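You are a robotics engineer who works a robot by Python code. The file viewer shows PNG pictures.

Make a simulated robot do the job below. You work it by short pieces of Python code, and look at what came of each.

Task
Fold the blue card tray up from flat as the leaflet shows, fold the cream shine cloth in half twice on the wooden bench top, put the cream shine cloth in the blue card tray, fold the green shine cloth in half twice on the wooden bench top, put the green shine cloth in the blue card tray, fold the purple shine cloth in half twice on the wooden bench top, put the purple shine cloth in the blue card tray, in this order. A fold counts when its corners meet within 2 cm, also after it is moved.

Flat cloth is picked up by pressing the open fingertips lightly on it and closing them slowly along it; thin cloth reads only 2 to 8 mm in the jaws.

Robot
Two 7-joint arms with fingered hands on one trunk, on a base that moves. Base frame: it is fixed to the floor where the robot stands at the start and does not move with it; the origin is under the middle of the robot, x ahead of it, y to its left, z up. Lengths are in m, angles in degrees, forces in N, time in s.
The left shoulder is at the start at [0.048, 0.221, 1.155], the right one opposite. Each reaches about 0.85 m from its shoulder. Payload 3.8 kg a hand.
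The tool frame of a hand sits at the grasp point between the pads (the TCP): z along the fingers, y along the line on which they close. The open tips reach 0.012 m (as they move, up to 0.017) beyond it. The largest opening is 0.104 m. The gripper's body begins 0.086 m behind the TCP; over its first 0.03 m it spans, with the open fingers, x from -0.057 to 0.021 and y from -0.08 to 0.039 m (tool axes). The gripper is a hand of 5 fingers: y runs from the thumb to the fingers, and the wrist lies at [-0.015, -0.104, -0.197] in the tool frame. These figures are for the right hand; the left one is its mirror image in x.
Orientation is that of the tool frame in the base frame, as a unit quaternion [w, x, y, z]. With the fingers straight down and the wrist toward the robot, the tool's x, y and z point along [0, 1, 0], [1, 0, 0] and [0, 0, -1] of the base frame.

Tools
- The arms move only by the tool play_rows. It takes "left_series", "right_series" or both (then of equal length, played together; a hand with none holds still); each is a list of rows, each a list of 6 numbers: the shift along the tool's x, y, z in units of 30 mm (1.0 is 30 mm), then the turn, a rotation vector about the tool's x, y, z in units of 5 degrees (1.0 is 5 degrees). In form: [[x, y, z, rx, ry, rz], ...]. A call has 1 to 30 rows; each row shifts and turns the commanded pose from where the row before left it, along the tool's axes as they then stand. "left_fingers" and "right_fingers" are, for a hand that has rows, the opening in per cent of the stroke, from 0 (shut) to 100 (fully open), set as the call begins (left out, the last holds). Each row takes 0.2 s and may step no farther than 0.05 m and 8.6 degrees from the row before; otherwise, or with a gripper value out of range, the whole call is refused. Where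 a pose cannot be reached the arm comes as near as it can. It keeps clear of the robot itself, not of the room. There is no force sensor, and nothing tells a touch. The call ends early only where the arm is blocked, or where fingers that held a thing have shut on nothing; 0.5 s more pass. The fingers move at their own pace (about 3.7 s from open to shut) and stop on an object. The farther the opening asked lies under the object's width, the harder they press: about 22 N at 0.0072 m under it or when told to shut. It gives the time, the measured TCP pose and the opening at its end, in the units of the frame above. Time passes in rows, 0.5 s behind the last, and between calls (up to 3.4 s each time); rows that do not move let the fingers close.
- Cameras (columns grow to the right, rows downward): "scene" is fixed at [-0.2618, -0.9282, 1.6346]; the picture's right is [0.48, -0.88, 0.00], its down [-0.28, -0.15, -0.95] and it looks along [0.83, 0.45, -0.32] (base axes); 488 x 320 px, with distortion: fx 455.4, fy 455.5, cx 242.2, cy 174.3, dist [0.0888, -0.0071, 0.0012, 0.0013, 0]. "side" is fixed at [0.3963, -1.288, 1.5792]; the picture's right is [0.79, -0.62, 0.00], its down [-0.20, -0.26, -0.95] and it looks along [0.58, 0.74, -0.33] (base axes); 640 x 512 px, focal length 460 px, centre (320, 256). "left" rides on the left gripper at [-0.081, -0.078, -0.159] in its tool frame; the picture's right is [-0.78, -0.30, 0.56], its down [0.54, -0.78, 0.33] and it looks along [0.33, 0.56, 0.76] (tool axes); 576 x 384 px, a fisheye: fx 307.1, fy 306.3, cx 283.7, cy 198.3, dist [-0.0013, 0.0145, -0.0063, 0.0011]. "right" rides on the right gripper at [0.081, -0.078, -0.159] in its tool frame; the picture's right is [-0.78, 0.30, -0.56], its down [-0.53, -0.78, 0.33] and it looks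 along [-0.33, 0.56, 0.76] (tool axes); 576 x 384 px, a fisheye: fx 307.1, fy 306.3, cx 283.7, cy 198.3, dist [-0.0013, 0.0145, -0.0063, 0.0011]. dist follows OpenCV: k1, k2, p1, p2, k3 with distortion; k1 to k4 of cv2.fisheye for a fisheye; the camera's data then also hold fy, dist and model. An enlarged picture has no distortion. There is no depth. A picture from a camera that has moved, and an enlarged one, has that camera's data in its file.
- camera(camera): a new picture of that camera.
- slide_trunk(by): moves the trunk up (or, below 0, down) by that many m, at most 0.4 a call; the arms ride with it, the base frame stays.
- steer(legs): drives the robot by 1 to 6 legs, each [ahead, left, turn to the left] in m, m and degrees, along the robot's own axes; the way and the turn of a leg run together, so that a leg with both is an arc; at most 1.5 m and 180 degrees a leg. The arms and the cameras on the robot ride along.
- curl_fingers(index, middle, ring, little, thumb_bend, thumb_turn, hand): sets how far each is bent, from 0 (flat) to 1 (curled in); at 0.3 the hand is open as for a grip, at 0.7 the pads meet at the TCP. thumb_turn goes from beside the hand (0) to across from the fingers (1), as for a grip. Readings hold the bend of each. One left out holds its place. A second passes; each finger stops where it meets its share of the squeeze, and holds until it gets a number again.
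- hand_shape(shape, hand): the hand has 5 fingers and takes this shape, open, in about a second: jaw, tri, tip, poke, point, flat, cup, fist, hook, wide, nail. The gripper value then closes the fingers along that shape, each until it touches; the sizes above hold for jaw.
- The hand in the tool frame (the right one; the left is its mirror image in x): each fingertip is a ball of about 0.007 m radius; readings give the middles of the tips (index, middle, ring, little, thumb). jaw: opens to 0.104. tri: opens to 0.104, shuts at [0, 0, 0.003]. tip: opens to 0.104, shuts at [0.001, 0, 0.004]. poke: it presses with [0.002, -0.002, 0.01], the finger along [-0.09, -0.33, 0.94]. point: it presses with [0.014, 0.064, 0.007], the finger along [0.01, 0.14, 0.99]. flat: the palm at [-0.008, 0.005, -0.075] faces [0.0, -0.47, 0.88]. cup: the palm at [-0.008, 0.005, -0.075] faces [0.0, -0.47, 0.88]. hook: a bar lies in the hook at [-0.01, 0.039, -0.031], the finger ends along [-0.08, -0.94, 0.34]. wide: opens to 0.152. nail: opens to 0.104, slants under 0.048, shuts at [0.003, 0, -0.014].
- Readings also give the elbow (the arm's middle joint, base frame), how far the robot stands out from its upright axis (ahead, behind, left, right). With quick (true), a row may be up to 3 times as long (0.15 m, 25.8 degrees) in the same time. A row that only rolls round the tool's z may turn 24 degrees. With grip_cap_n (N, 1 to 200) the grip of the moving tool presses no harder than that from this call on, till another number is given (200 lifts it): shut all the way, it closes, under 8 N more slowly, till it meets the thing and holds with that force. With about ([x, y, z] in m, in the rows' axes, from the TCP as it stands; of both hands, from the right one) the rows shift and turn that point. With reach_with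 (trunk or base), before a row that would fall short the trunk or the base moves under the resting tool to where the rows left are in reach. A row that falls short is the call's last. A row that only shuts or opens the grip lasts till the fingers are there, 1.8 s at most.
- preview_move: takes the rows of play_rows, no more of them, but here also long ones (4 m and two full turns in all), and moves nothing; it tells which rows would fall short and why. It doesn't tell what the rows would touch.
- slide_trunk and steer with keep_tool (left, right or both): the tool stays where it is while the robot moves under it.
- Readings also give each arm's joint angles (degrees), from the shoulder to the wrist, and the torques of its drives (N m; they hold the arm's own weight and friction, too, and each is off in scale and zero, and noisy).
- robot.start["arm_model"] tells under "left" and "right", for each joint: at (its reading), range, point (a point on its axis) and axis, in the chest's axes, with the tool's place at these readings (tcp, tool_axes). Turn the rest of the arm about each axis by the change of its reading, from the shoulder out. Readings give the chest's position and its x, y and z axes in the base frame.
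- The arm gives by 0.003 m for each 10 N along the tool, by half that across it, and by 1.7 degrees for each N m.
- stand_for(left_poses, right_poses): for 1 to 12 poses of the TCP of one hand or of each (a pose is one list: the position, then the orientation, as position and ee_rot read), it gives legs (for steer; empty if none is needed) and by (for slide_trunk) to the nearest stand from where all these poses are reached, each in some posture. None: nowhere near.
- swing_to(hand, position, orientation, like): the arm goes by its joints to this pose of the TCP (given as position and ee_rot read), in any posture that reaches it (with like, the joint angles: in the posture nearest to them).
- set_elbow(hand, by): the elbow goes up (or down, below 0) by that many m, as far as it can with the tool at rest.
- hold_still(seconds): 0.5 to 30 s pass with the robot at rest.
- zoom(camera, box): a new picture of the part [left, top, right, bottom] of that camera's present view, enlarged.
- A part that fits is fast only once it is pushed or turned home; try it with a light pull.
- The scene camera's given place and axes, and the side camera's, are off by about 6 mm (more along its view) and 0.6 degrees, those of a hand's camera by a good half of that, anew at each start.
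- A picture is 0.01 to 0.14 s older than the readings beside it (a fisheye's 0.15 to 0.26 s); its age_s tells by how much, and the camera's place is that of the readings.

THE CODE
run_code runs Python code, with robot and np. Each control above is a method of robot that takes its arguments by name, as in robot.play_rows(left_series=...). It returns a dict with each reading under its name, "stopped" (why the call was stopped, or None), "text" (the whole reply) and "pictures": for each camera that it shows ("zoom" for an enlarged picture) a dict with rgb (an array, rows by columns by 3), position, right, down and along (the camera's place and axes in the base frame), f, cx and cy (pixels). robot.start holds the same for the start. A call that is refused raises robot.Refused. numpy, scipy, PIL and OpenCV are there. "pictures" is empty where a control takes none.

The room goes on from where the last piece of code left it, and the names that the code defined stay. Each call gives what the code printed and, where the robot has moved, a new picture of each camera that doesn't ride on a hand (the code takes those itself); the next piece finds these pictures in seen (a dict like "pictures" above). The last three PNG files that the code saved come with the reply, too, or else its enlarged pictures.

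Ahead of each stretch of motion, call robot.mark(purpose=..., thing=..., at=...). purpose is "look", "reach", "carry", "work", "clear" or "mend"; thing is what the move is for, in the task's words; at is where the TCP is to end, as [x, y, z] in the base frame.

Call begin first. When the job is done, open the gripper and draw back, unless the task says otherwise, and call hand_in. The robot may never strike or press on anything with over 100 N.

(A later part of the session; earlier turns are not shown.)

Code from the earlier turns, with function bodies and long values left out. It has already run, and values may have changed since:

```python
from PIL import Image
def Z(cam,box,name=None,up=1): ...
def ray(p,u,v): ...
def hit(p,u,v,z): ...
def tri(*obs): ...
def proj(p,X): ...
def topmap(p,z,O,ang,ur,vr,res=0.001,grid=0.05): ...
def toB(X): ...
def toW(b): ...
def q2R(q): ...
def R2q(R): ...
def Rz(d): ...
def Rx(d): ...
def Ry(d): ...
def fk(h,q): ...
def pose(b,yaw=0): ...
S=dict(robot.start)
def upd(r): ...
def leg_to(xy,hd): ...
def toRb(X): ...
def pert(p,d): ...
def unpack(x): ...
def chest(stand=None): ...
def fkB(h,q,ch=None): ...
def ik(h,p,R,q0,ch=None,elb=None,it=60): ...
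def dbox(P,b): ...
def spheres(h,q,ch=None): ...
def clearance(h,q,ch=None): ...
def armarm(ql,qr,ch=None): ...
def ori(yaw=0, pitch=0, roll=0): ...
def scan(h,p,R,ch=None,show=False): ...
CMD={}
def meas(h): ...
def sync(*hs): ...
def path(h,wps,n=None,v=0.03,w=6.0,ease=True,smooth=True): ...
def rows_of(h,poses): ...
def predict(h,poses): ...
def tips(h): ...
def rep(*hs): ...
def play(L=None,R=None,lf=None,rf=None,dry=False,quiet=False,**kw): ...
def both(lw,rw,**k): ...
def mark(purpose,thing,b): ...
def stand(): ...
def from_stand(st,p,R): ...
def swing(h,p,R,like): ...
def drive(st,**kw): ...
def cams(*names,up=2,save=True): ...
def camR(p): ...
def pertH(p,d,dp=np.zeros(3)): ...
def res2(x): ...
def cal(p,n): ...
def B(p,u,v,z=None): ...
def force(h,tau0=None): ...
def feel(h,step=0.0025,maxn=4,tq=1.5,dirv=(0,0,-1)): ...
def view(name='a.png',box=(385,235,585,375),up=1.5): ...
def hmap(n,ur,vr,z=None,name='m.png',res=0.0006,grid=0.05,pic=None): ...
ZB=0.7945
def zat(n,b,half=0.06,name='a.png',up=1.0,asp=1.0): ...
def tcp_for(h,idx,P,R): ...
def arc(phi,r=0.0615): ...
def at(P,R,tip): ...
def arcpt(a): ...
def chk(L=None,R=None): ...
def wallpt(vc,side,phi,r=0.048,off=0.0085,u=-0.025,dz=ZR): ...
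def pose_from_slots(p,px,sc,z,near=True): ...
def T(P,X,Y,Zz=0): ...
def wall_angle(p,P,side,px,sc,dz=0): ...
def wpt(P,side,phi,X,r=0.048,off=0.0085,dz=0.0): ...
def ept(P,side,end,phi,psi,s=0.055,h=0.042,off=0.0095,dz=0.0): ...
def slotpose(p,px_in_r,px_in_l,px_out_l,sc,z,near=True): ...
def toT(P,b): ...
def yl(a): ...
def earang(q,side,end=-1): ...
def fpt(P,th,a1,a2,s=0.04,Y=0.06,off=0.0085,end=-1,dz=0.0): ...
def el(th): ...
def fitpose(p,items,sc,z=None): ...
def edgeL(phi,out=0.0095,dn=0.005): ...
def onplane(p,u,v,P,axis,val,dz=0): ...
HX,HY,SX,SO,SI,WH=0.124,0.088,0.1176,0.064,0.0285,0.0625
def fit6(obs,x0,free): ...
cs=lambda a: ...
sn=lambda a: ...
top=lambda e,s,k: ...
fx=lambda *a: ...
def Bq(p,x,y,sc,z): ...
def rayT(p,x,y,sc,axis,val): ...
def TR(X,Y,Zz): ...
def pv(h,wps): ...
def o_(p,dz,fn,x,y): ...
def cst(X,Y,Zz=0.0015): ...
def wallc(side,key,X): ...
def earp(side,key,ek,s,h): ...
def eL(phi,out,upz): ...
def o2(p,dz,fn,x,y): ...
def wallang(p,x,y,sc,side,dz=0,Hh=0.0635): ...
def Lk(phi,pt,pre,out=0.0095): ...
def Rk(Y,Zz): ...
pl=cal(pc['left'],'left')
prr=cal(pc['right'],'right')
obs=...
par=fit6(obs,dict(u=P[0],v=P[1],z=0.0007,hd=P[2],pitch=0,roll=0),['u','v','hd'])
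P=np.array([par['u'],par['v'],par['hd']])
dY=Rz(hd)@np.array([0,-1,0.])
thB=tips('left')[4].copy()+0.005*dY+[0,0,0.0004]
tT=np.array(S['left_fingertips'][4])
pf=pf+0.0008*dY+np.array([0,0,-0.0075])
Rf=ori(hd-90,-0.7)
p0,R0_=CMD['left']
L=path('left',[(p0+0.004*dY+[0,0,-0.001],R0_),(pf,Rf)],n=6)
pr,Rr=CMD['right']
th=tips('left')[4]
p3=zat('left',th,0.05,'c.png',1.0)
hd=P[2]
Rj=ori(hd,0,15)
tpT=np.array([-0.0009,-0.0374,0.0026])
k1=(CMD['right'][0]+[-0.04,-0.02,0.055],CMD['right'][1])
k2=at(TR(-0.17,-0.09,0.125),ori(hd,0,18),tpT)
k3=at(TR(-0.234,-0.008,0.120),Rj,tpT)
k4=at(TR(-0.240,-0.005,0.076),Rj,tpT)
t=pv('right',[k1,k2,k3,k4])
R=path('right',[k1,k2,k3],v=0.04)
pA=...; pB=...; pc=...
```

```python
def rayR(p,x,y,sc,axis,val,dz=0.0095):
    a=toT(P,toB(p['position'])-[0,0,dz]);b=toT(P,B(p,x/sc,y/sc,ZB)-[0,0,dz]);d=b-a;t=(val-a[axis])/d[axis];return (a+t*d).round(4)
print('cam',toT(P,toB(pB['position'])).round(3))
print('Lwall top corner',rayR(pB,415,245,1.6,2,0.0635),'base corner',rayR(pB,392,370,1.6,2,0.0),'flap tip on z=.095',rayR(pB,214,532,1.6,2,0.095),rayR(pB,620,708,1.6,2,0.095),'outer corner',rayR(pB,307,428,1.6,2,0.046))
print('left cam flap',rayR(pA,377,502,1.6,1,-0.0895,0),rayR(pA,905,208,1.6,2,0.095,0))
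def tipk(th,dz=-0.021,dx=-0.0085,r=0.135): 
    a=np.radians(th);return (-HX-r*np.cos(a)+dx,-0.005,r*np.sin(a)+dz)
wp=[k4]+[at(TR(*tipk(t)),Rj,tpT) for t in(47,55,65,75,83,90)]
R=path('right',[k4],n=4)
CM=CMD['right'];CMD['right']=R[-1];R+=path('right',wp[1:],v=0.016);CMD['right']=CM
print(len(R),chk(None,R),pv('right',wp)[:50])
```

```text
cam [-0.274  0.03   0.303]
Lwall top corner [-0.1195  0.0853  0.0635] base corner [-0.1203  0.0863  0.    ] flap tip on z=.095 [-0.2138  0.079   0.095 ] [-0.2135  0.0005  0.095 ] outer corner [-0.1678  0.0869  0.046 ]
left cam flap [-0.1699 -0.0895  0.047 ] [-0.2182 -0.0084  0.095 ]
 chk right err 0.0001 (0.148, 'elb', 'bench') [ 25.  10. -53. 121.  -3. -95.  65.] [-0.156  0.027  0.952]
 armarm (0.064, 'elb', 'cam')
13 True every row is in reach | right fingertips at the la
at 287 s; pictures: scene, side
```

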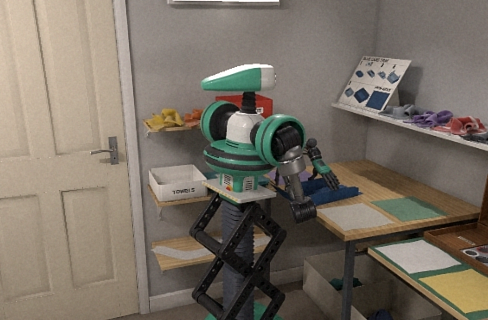

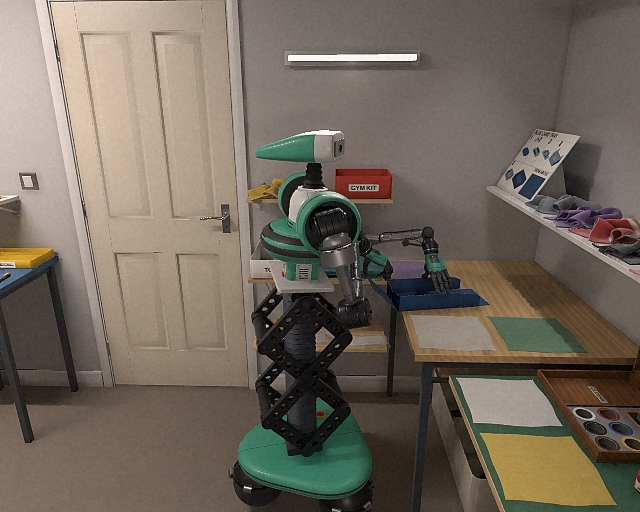

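```python
mark('work','blue card tray',R[-1][0])
play(R=R); rep('left')
def rt(): return [toT(P,t-[0,0,0.0095]).round(4).tolist() for t in tips('right')]
print(rt())
pc=cams(up=2)
view('a.png',(365,245,465,325),1.5)
```

```text
right p [-0.0063  0.3943  0.9219] err mm [ 1.1  0.3 -0.3] rot [ 0.2 -0.1  0.2] gap 0.0578 q [24.8, 10.1, -53.4, 121.1, -3.1, -94.9, 65.6] elb [-0.154  0.026  0.952] (0.148, 'elb', 'bench')
left p [0.1235 0.4347 0.8452] err mm [0.5 0.  8.1] rot [ 0.9 -0.3  0.3] gap 0.17 q [45.9, 15.7, -33.3, 67.8, 66.1, -86.0, -70.5] elb [-0.208  0.564  1.022] (0.077, 'elb', 'upper')
[[-0.0594, 0.0025, 0.1139], [-0.057, -0.0134, 0.1101], [-0.0579, -0.0306, 0.108], [-0.0555, -0.0494, 0.1165], [-0.1306, -0.004, 0.113]]
at 290 s; pictures: scene, side, h.png, a.png
```

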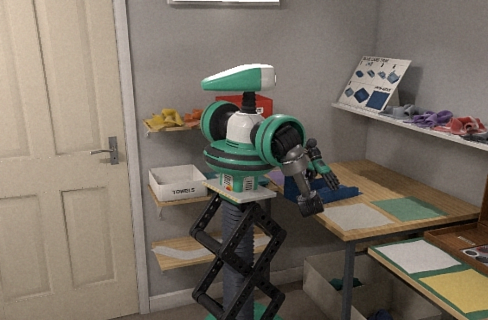

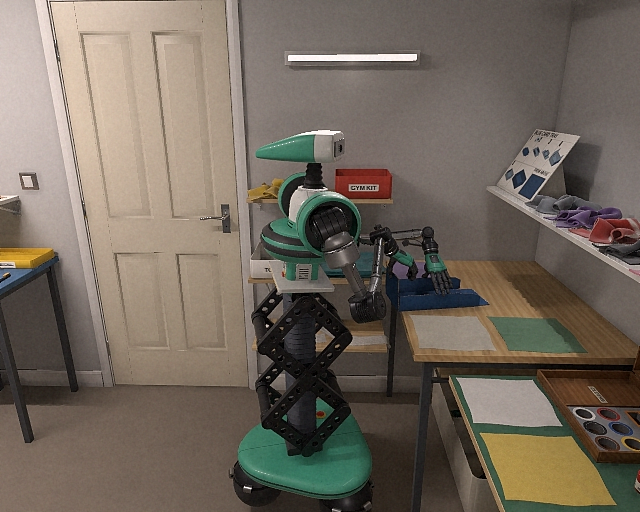

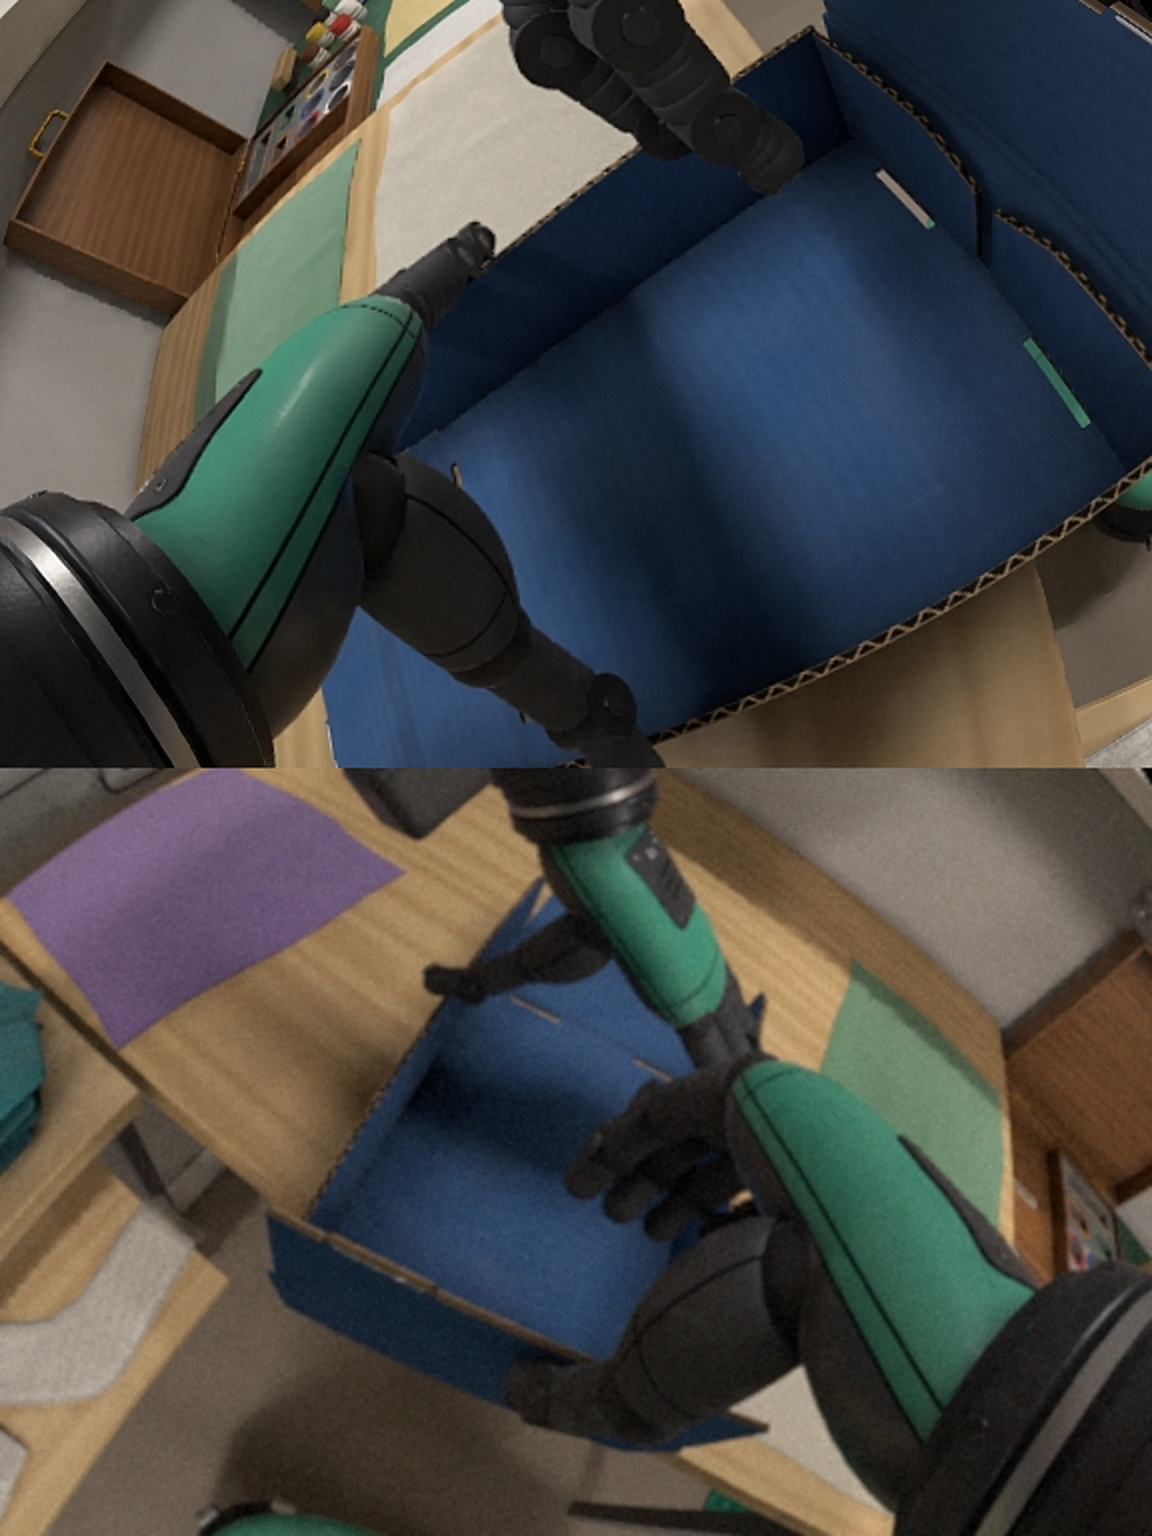

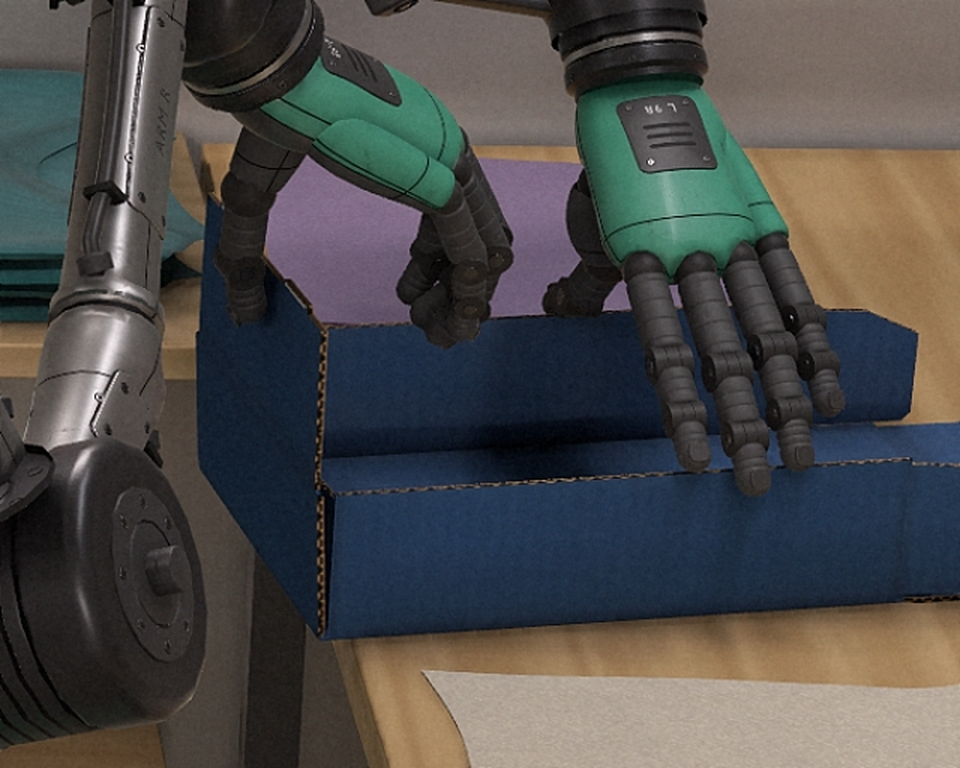

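```python
DX=0.003
def FP(a1,a2,s,Y=-0.004,off=0.0085,th=90): 
    return fpt(P,th,a1,a2,s,Y,off,-1,0.0095)+DX*Rz(P[2])[:,0]
R=[];n=12
for i in range(1,n+1):
    t=i*0.2;tot=105*np.interp(i/n,[0,0.1,0.9,1],[0,0.06,0.94,1])
    y=min(-0.0374+0.0148*max(0,t-0.1),-0.0185)
    R.append(at(FP(tot*0.52,tot*0.48,0.042-0.006*i/n),Rj,(0,y,0.003)))
print(chk(None,R))
mark('work','blue card tray',R[-1][0])
play(R=R,rf=20); rep('left')
print(rt())
pc=cams(up=2)
view('a.png',(365,245,465,325),1.5)
```

```text
chk right err 0.0001 (0.124, 'palm2', 'bench') [ 25.  11. -52. 112.  -2. -85.  65.] [-0.154  0.02   0.953]
 armarm (0.044, 'palm2', 'palm2')
True
STOPPED stopped in row 12 (right hand): the held thing left the tool; the commanded pose is now the measured one
right p [0.0308 0.4011 0.8811] err mm [2.7 0.6 5.2] rot [ 0.2 -0.   0.1] gap 0.0211 q [27.7, 12.9, -54.1, 112.1, 0.3, -85.5, 67.8] elb [-0.138  0.016  0.96 ] (0.129, 'palm2', 'bench')
left p [0.1247 0.4349 0.8463] err mm [1.7 0.2 9.2] rot [ 1.1 -0.4  0.2] gap 0.169 q [46.1, 15.7, -33.4, 68.1, 65.9, -86.1, -70.3] elb [-0.207  0.564  1.023] (0.076, 'elb', 'upper')
[[-0.038, 0.0024, 0.0738], [-0.0376, -0.0136, 0.0689], [-0.0382, -0.0316, 0.067], [-0.0362, -0.0485, 0.0757], [-0.0748, -0.0044, 0.0736]]
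at 293 s; pictures: scene, side, h.png, a.png
```

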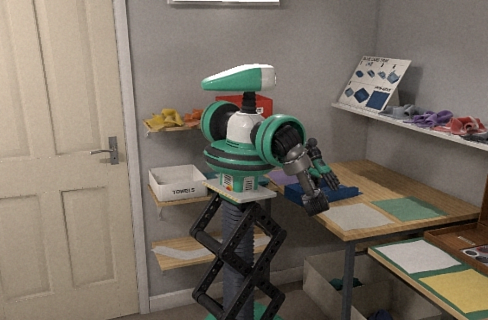

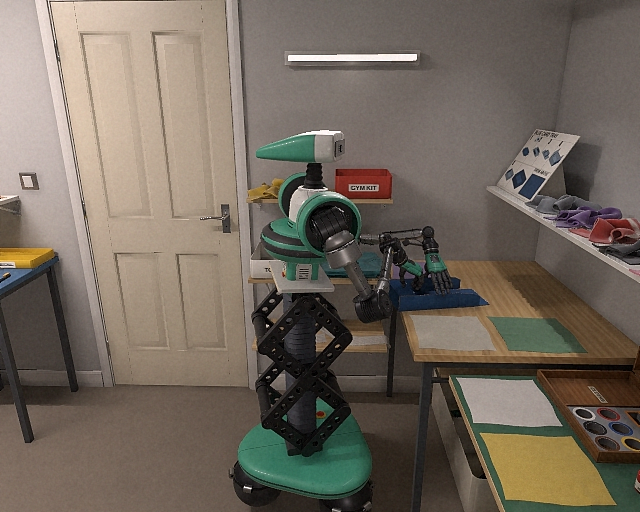

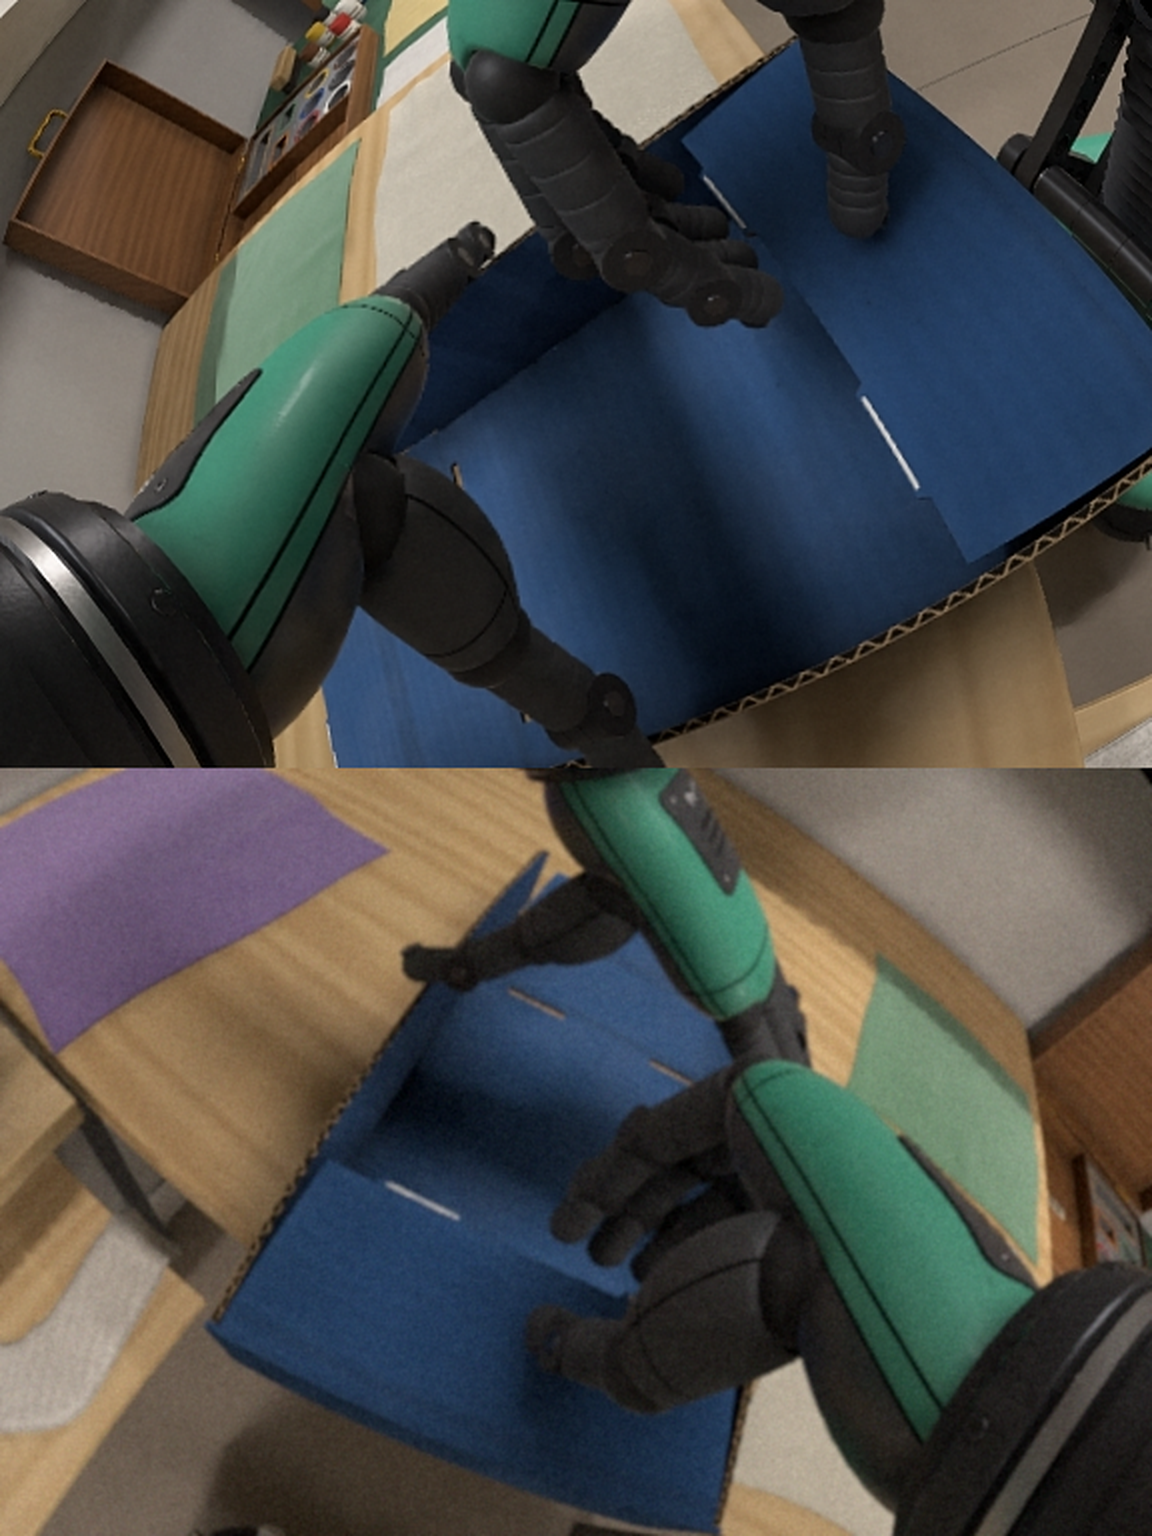

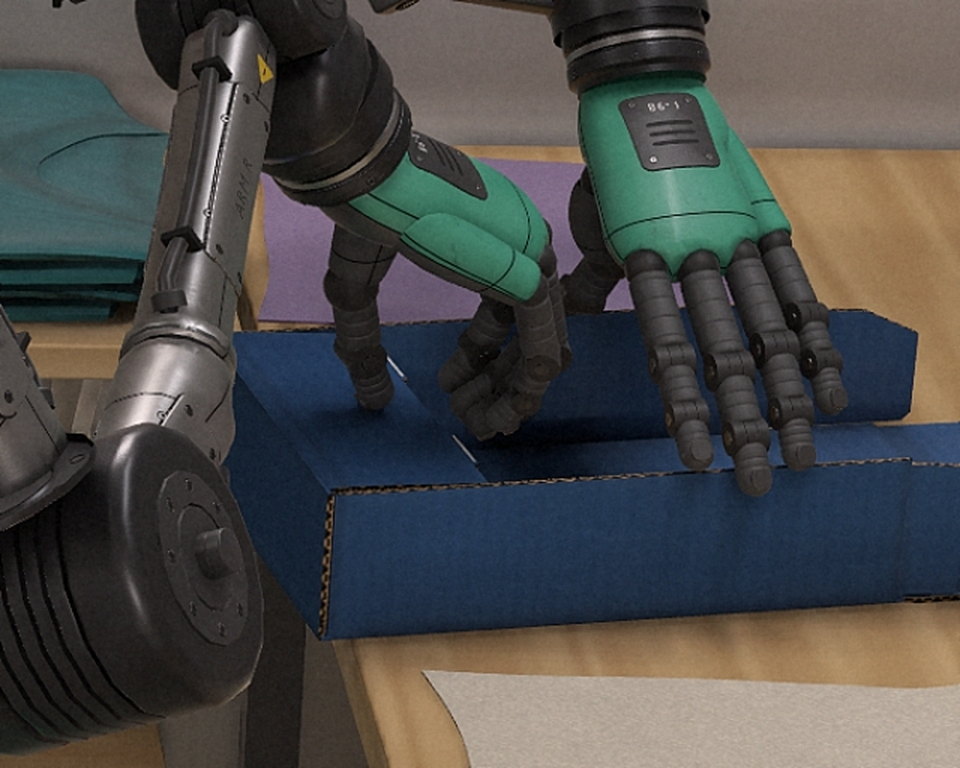

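```python
pl=cal(pc['left'],'left');prr=cal(pc['right'],'right')
def tri2(xl,yl,xr,yr):
    a1=toT(P,toB(pl['position']));d1=toT(P,B(pl,xl/2,yl/2,ZB))-a1
    a2=toT(P,toB(prr['position'])-[0,0,.0095]);d2=toT(P,B(prr,xr/2,(yr-768)/2,ZB)-[0,0,.0095])-a2
    t=np.linalg.lstsq(np.c_[d1,-d2],a2-a1,rcond=None)[0];return (a1+t[0]*d1).round(4),(a2+t[1]*d2).round(4)
print('left tip corner',tri2(968,562,330,1161),'white ends',tri2(918,488,388,1184),tri2(864,398,459,1218))
print('right tip corner',rayR(pl,682,138,2,1,-0.0835,0),'left',rayR(pl,968,562,2,1,0.0835,0),'hinge',rayR(pl,900,80,2,0,-0.1255,0),rayR(prr,208,1327-768,2,2,0.066))
sl_=robot.preview_move(right_series=[[0,0,0,0,0,0]]);print(sl_['text'][:300])
```

```text
left tip corner (array([-0.0529,  0.0818,  0.0622]), array([-0.0515,  0.0793,  0.0622])) white ends (array([-0.051 ,  0.0604,  0.0621]), array([-0.0497,  0.0583,  0.0624])) (array([-0.0511,  0.0339,  0.0626]), array([-0.05  ,  0.0323,  0.0631]))
right tip corner [-0.0539 -0.0835  0.0601] left [-0.0484  0.0835  0.1216] hinge [-0.1255 -0.0477  0.06  ] [-0.1187  0.0857  0.066 ]
every row is in reach
right fingertips at the last pose, as now bent (base frame): [[1.754, -0.182, 0.878], [1.745, -0.196, 0.874], [1.737, -0.211, 0.872], [1.73, -0.226, 0.881], [1.719, -0.169, 0.877]]
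at 293 s; pictures: scene, side
```

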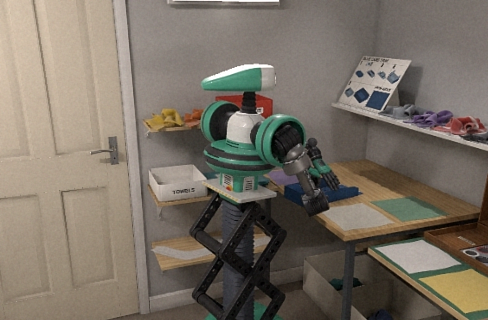

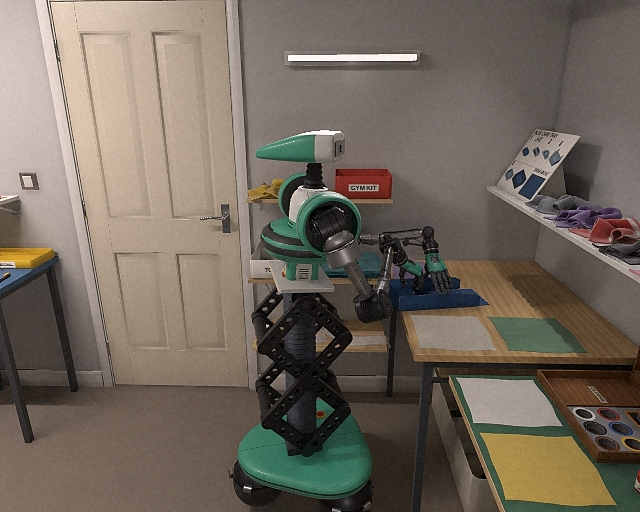

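```python
R1=ori(hd,8,12)
R=[]
for i,(X,Zz,y,f) in enumerate([(-0.076,0.070,-0.018,0.4),(-0.077,0.068,-0.015,0.8),(-0.080,0.0675,-0.012,1),(-0.084,0.0675,-0.0105,1),(-0.087,0.068,-0.0105,1)]):
    R.append(at(TR(X,-0.004,Zz),ori(hd,8*f,15-3*f),(0,y,0.003)))
mark('work','blue card tray',R[-1][0])
play(R=R,rf=5);print(rt())
cams('left',up=1.5);Image.open('h.png').save('h1.png')
if rt()[1][0]<-0.058 and rt()[1][2]>0.06:
    R=[];n=9
    for i in range(1,n+1):
        y=min(0.0098+0.0142*max(0,i*0.2-0.1),0.0335)
        R.append(at(TR(np.interp(i,[0,3,n],[-0.067,-0.069,-0.070]),-0.012,np.interp(i,[0,3,n],[0.066,0.061,0.060])),ori(hd,np.interp(i,[0,3,n],[8,-12,-10]),12),(-0.011,y,0.004)))
    play(R=R,rf=50);print(rt());rep('left')
    pc=cams(up=2)
    view('a.png',(365,245,465,325),1.5)
```

```text
right p [0.0103 0.3967 0.8778] err mm [-0.1 -0.8 -0.1] rot [-0.  -0.1  0.1] gap 0.004 q [25.3, 14.4, -60.8, 115.8, -11.9, -85.8, 70.9] elb [-0.15   0.006  0.954] (0.128, 'palm2', 'bench')
[[-0.0669, 0.001, 0.071], [-0.0669, -0.0157, 0.0677], [-0.067, -0.0324, 0.0672], [-0.0651, -0.0504, 0.0767], [-0.0842, -0.0057, 0.0689]]
right p [-0.016   0.395   0.8778] err mm [-1.4 -0.5  0.4] rot [ 0.1  0.1 -0.1] gap 0.0508 q [32.1, 12.9, -58.3, 113.4, 10.4, -95.7, 72.6] elb [-0.121  0.022  0.969] (0.126, 'palm2', 'bench')
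[[-0.071, 0.0041, 0.0637], [-0.0715, -0.0127, 0.0602], [-0.0724, -0.0303, 0.0597], [-0.0686, -0.0466, 0.0685], [-0.1347, -0.0021, 0.0764]]
left p [0.1239 0.4356 0.8461] err mm [0.9 0.9 9. ] rot [ 1.3 -0.3  0.3] gap 0.166 q [46.0, 15.8, -33.4, 68.2, 65.8, -86.2, -70.1] elb [-0.207  0.564  1.023] (0.076, 'elb', 'upper')
at 297 s; pictures: scene, side, h1.png, h.png, a.png
```

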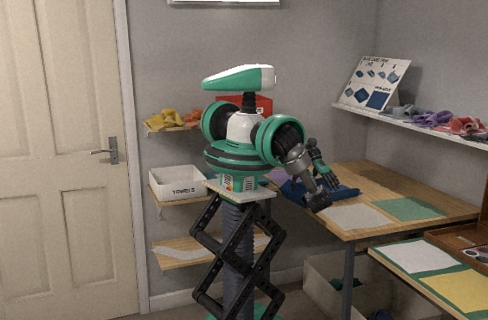

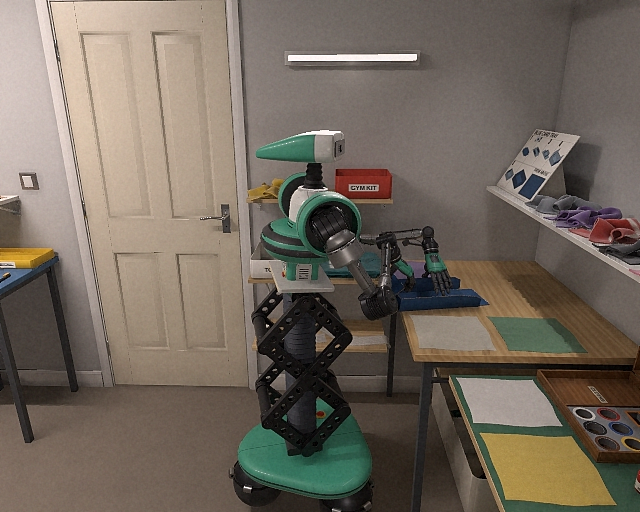

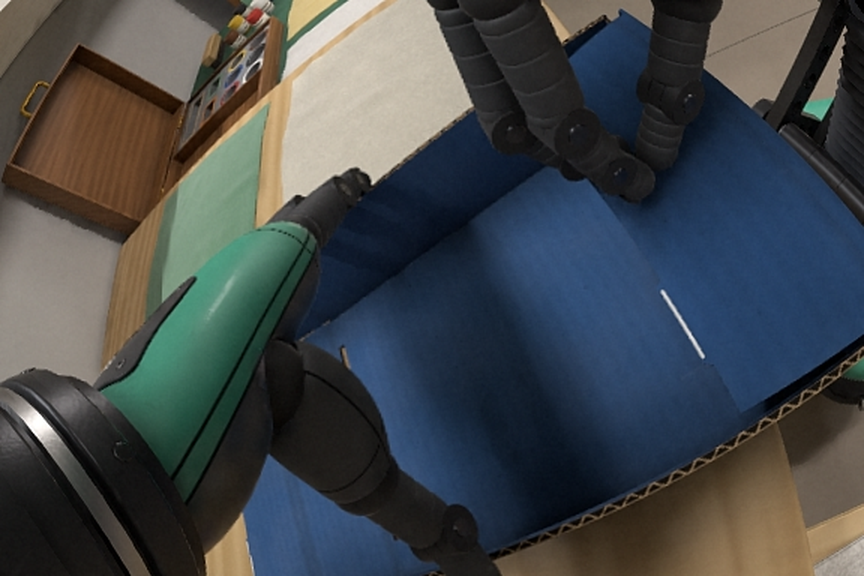

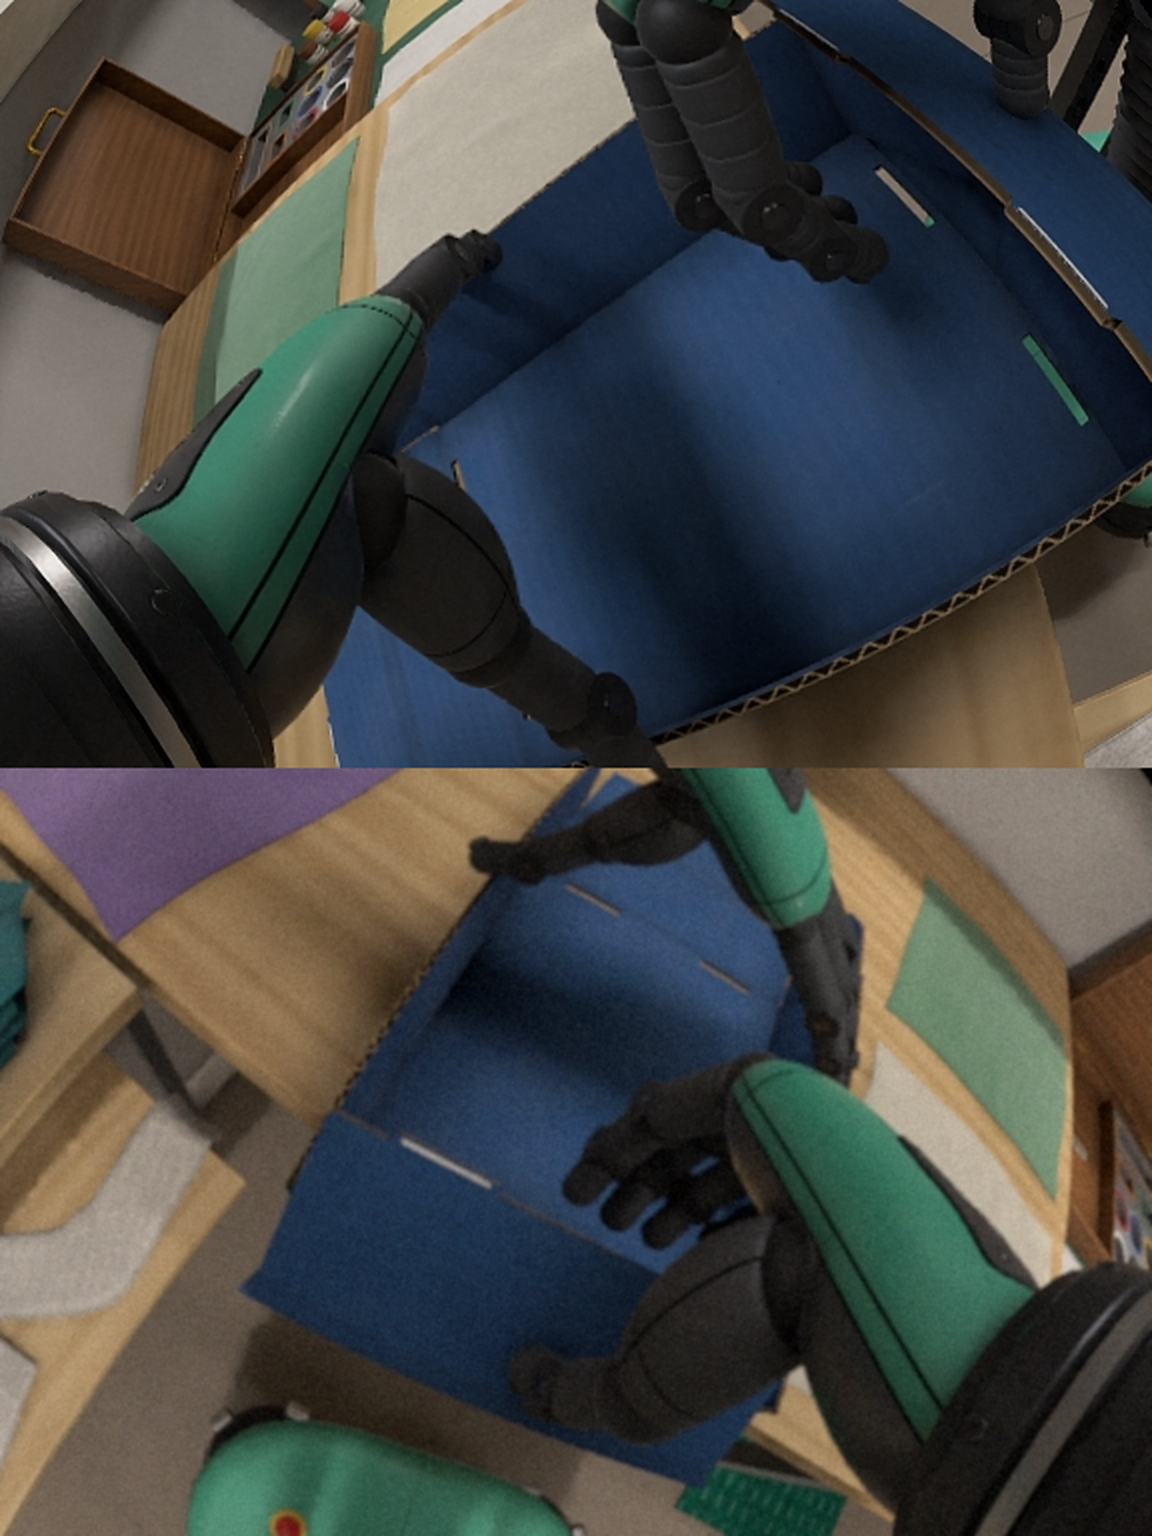

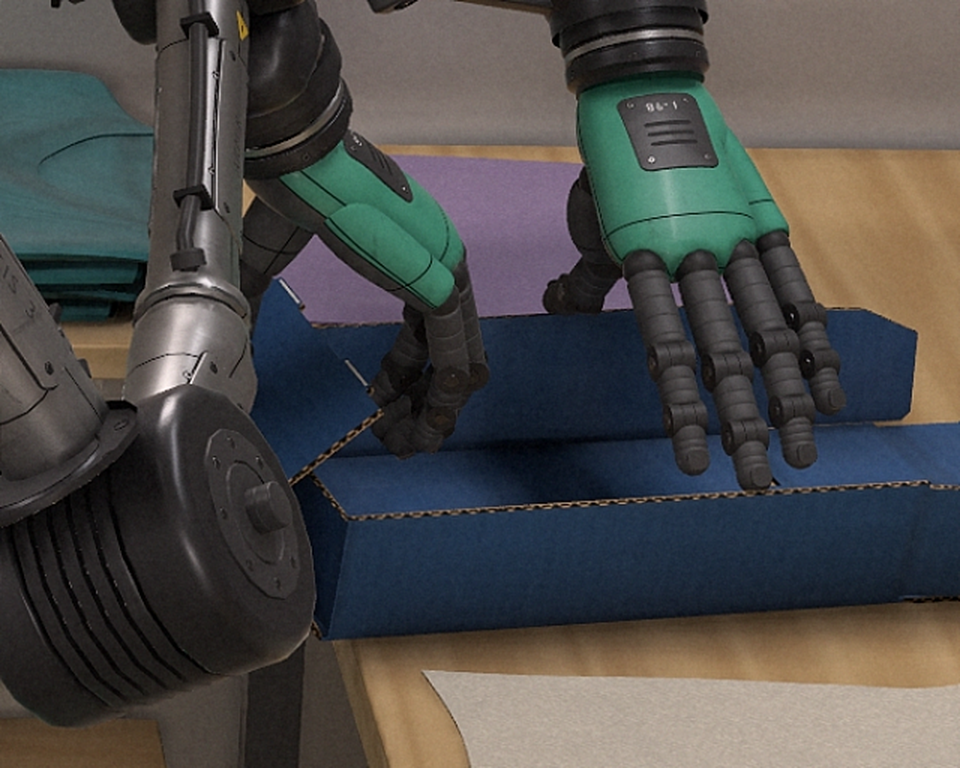

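```python
tT=np.array(S['left_fingertips'][4]);pL,RLc=CMD['left']
Ln=at(pL+RLc@tT+[0,0,0.001],ori(hd-90,3.5),tT)
tpM=np.array([-0.011,0.037,0.0035])
ra=at(TR(-0.072,-0.014,0.10),ori(hd,-8,12),tpM);rb=at(TR(-0.085,-0.016,0.135),ori(hd,0,13),tpM);rc=at(TR(-0.135,-0.018,0.135),ori(hd,6,14),tpM)
R=path('right',[ra,rb,rc],v=0.025);L=path('left',[Ln],n=5)
t=pv('right',[ra,rb,rc]);print(t[:100])
if t.startswith('every') and chk(L,R):
    mark('mend','blue card tray',R[-1][0])
    play(L=L,R=R,rf=57);print(rt(),[toT(P,t).round(4) for t in tips('left')])
    pc=cams(up=2)
    view('a.png',(365,245,465,325),1.5)
    pA=cal(Z('left',[380,0,576,240],'b.png',1.6),'left')
```

```text
every row is in reach | right fingertips at the last pose, as now bent (base frame): [[1.664, -0.134
 chk left err 0.0 (0.079, 'elb', 'upper') [ 45.  16. -31.  66.  70. -86. -74.] [-0.212  0.564  1.019]
 chk right err 0.0 (0.135, 'palm2', 'bench') [  32.   16.  -72.  133.   -9. -106.   81.] [-0.127  0.008  0.967]
 armarm (0.073, 'fore', 'cam')
left p [0.1248 0.4342 0.8518] err mm [1.6 0.5 7.5] rot [ 1.  -0.1  0.2] gap 0.1653 q [45.2, 15.9, -31.0, 67.7, 69.1, -86.2, -72.2] elb [-0.21   0.565  1.021] (0.077, 'elb', 'upper')
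right p [-0.0837  0.3767  0.9412] err mm [-0.8 -0.1 -1.5] rot [ 0.2 -0.2 -0.3] gap 0.0601 q [31.0, 15.7, -72.4, 133.4, -10.2, -105.5, 80.8] elb [-0.129  0.008  0.966] (0.148, 'elb', 'bench')
[[-0.1375, -0.0013, 0.1377], [-0.1354, -0.0181, 0.1338], [-0.1359, -0.0349, 0.1317], [-0.1349, -0.0521, 0.141], [-0.2099, -0.0075, 0.1286]] [array([ 0.031 , -0.0834,  0.0838]), array([ 0.0524, -0.095 ,  0.0808]), array([ 0.0752, -0.0848,  0.0847]), array([ 0.0943, -0.0631,  0.0953]), array([0.0415, 0.0953, 0.0675])]
at 300 s; pictures: scene, side, h.png, a.png, b.png
```

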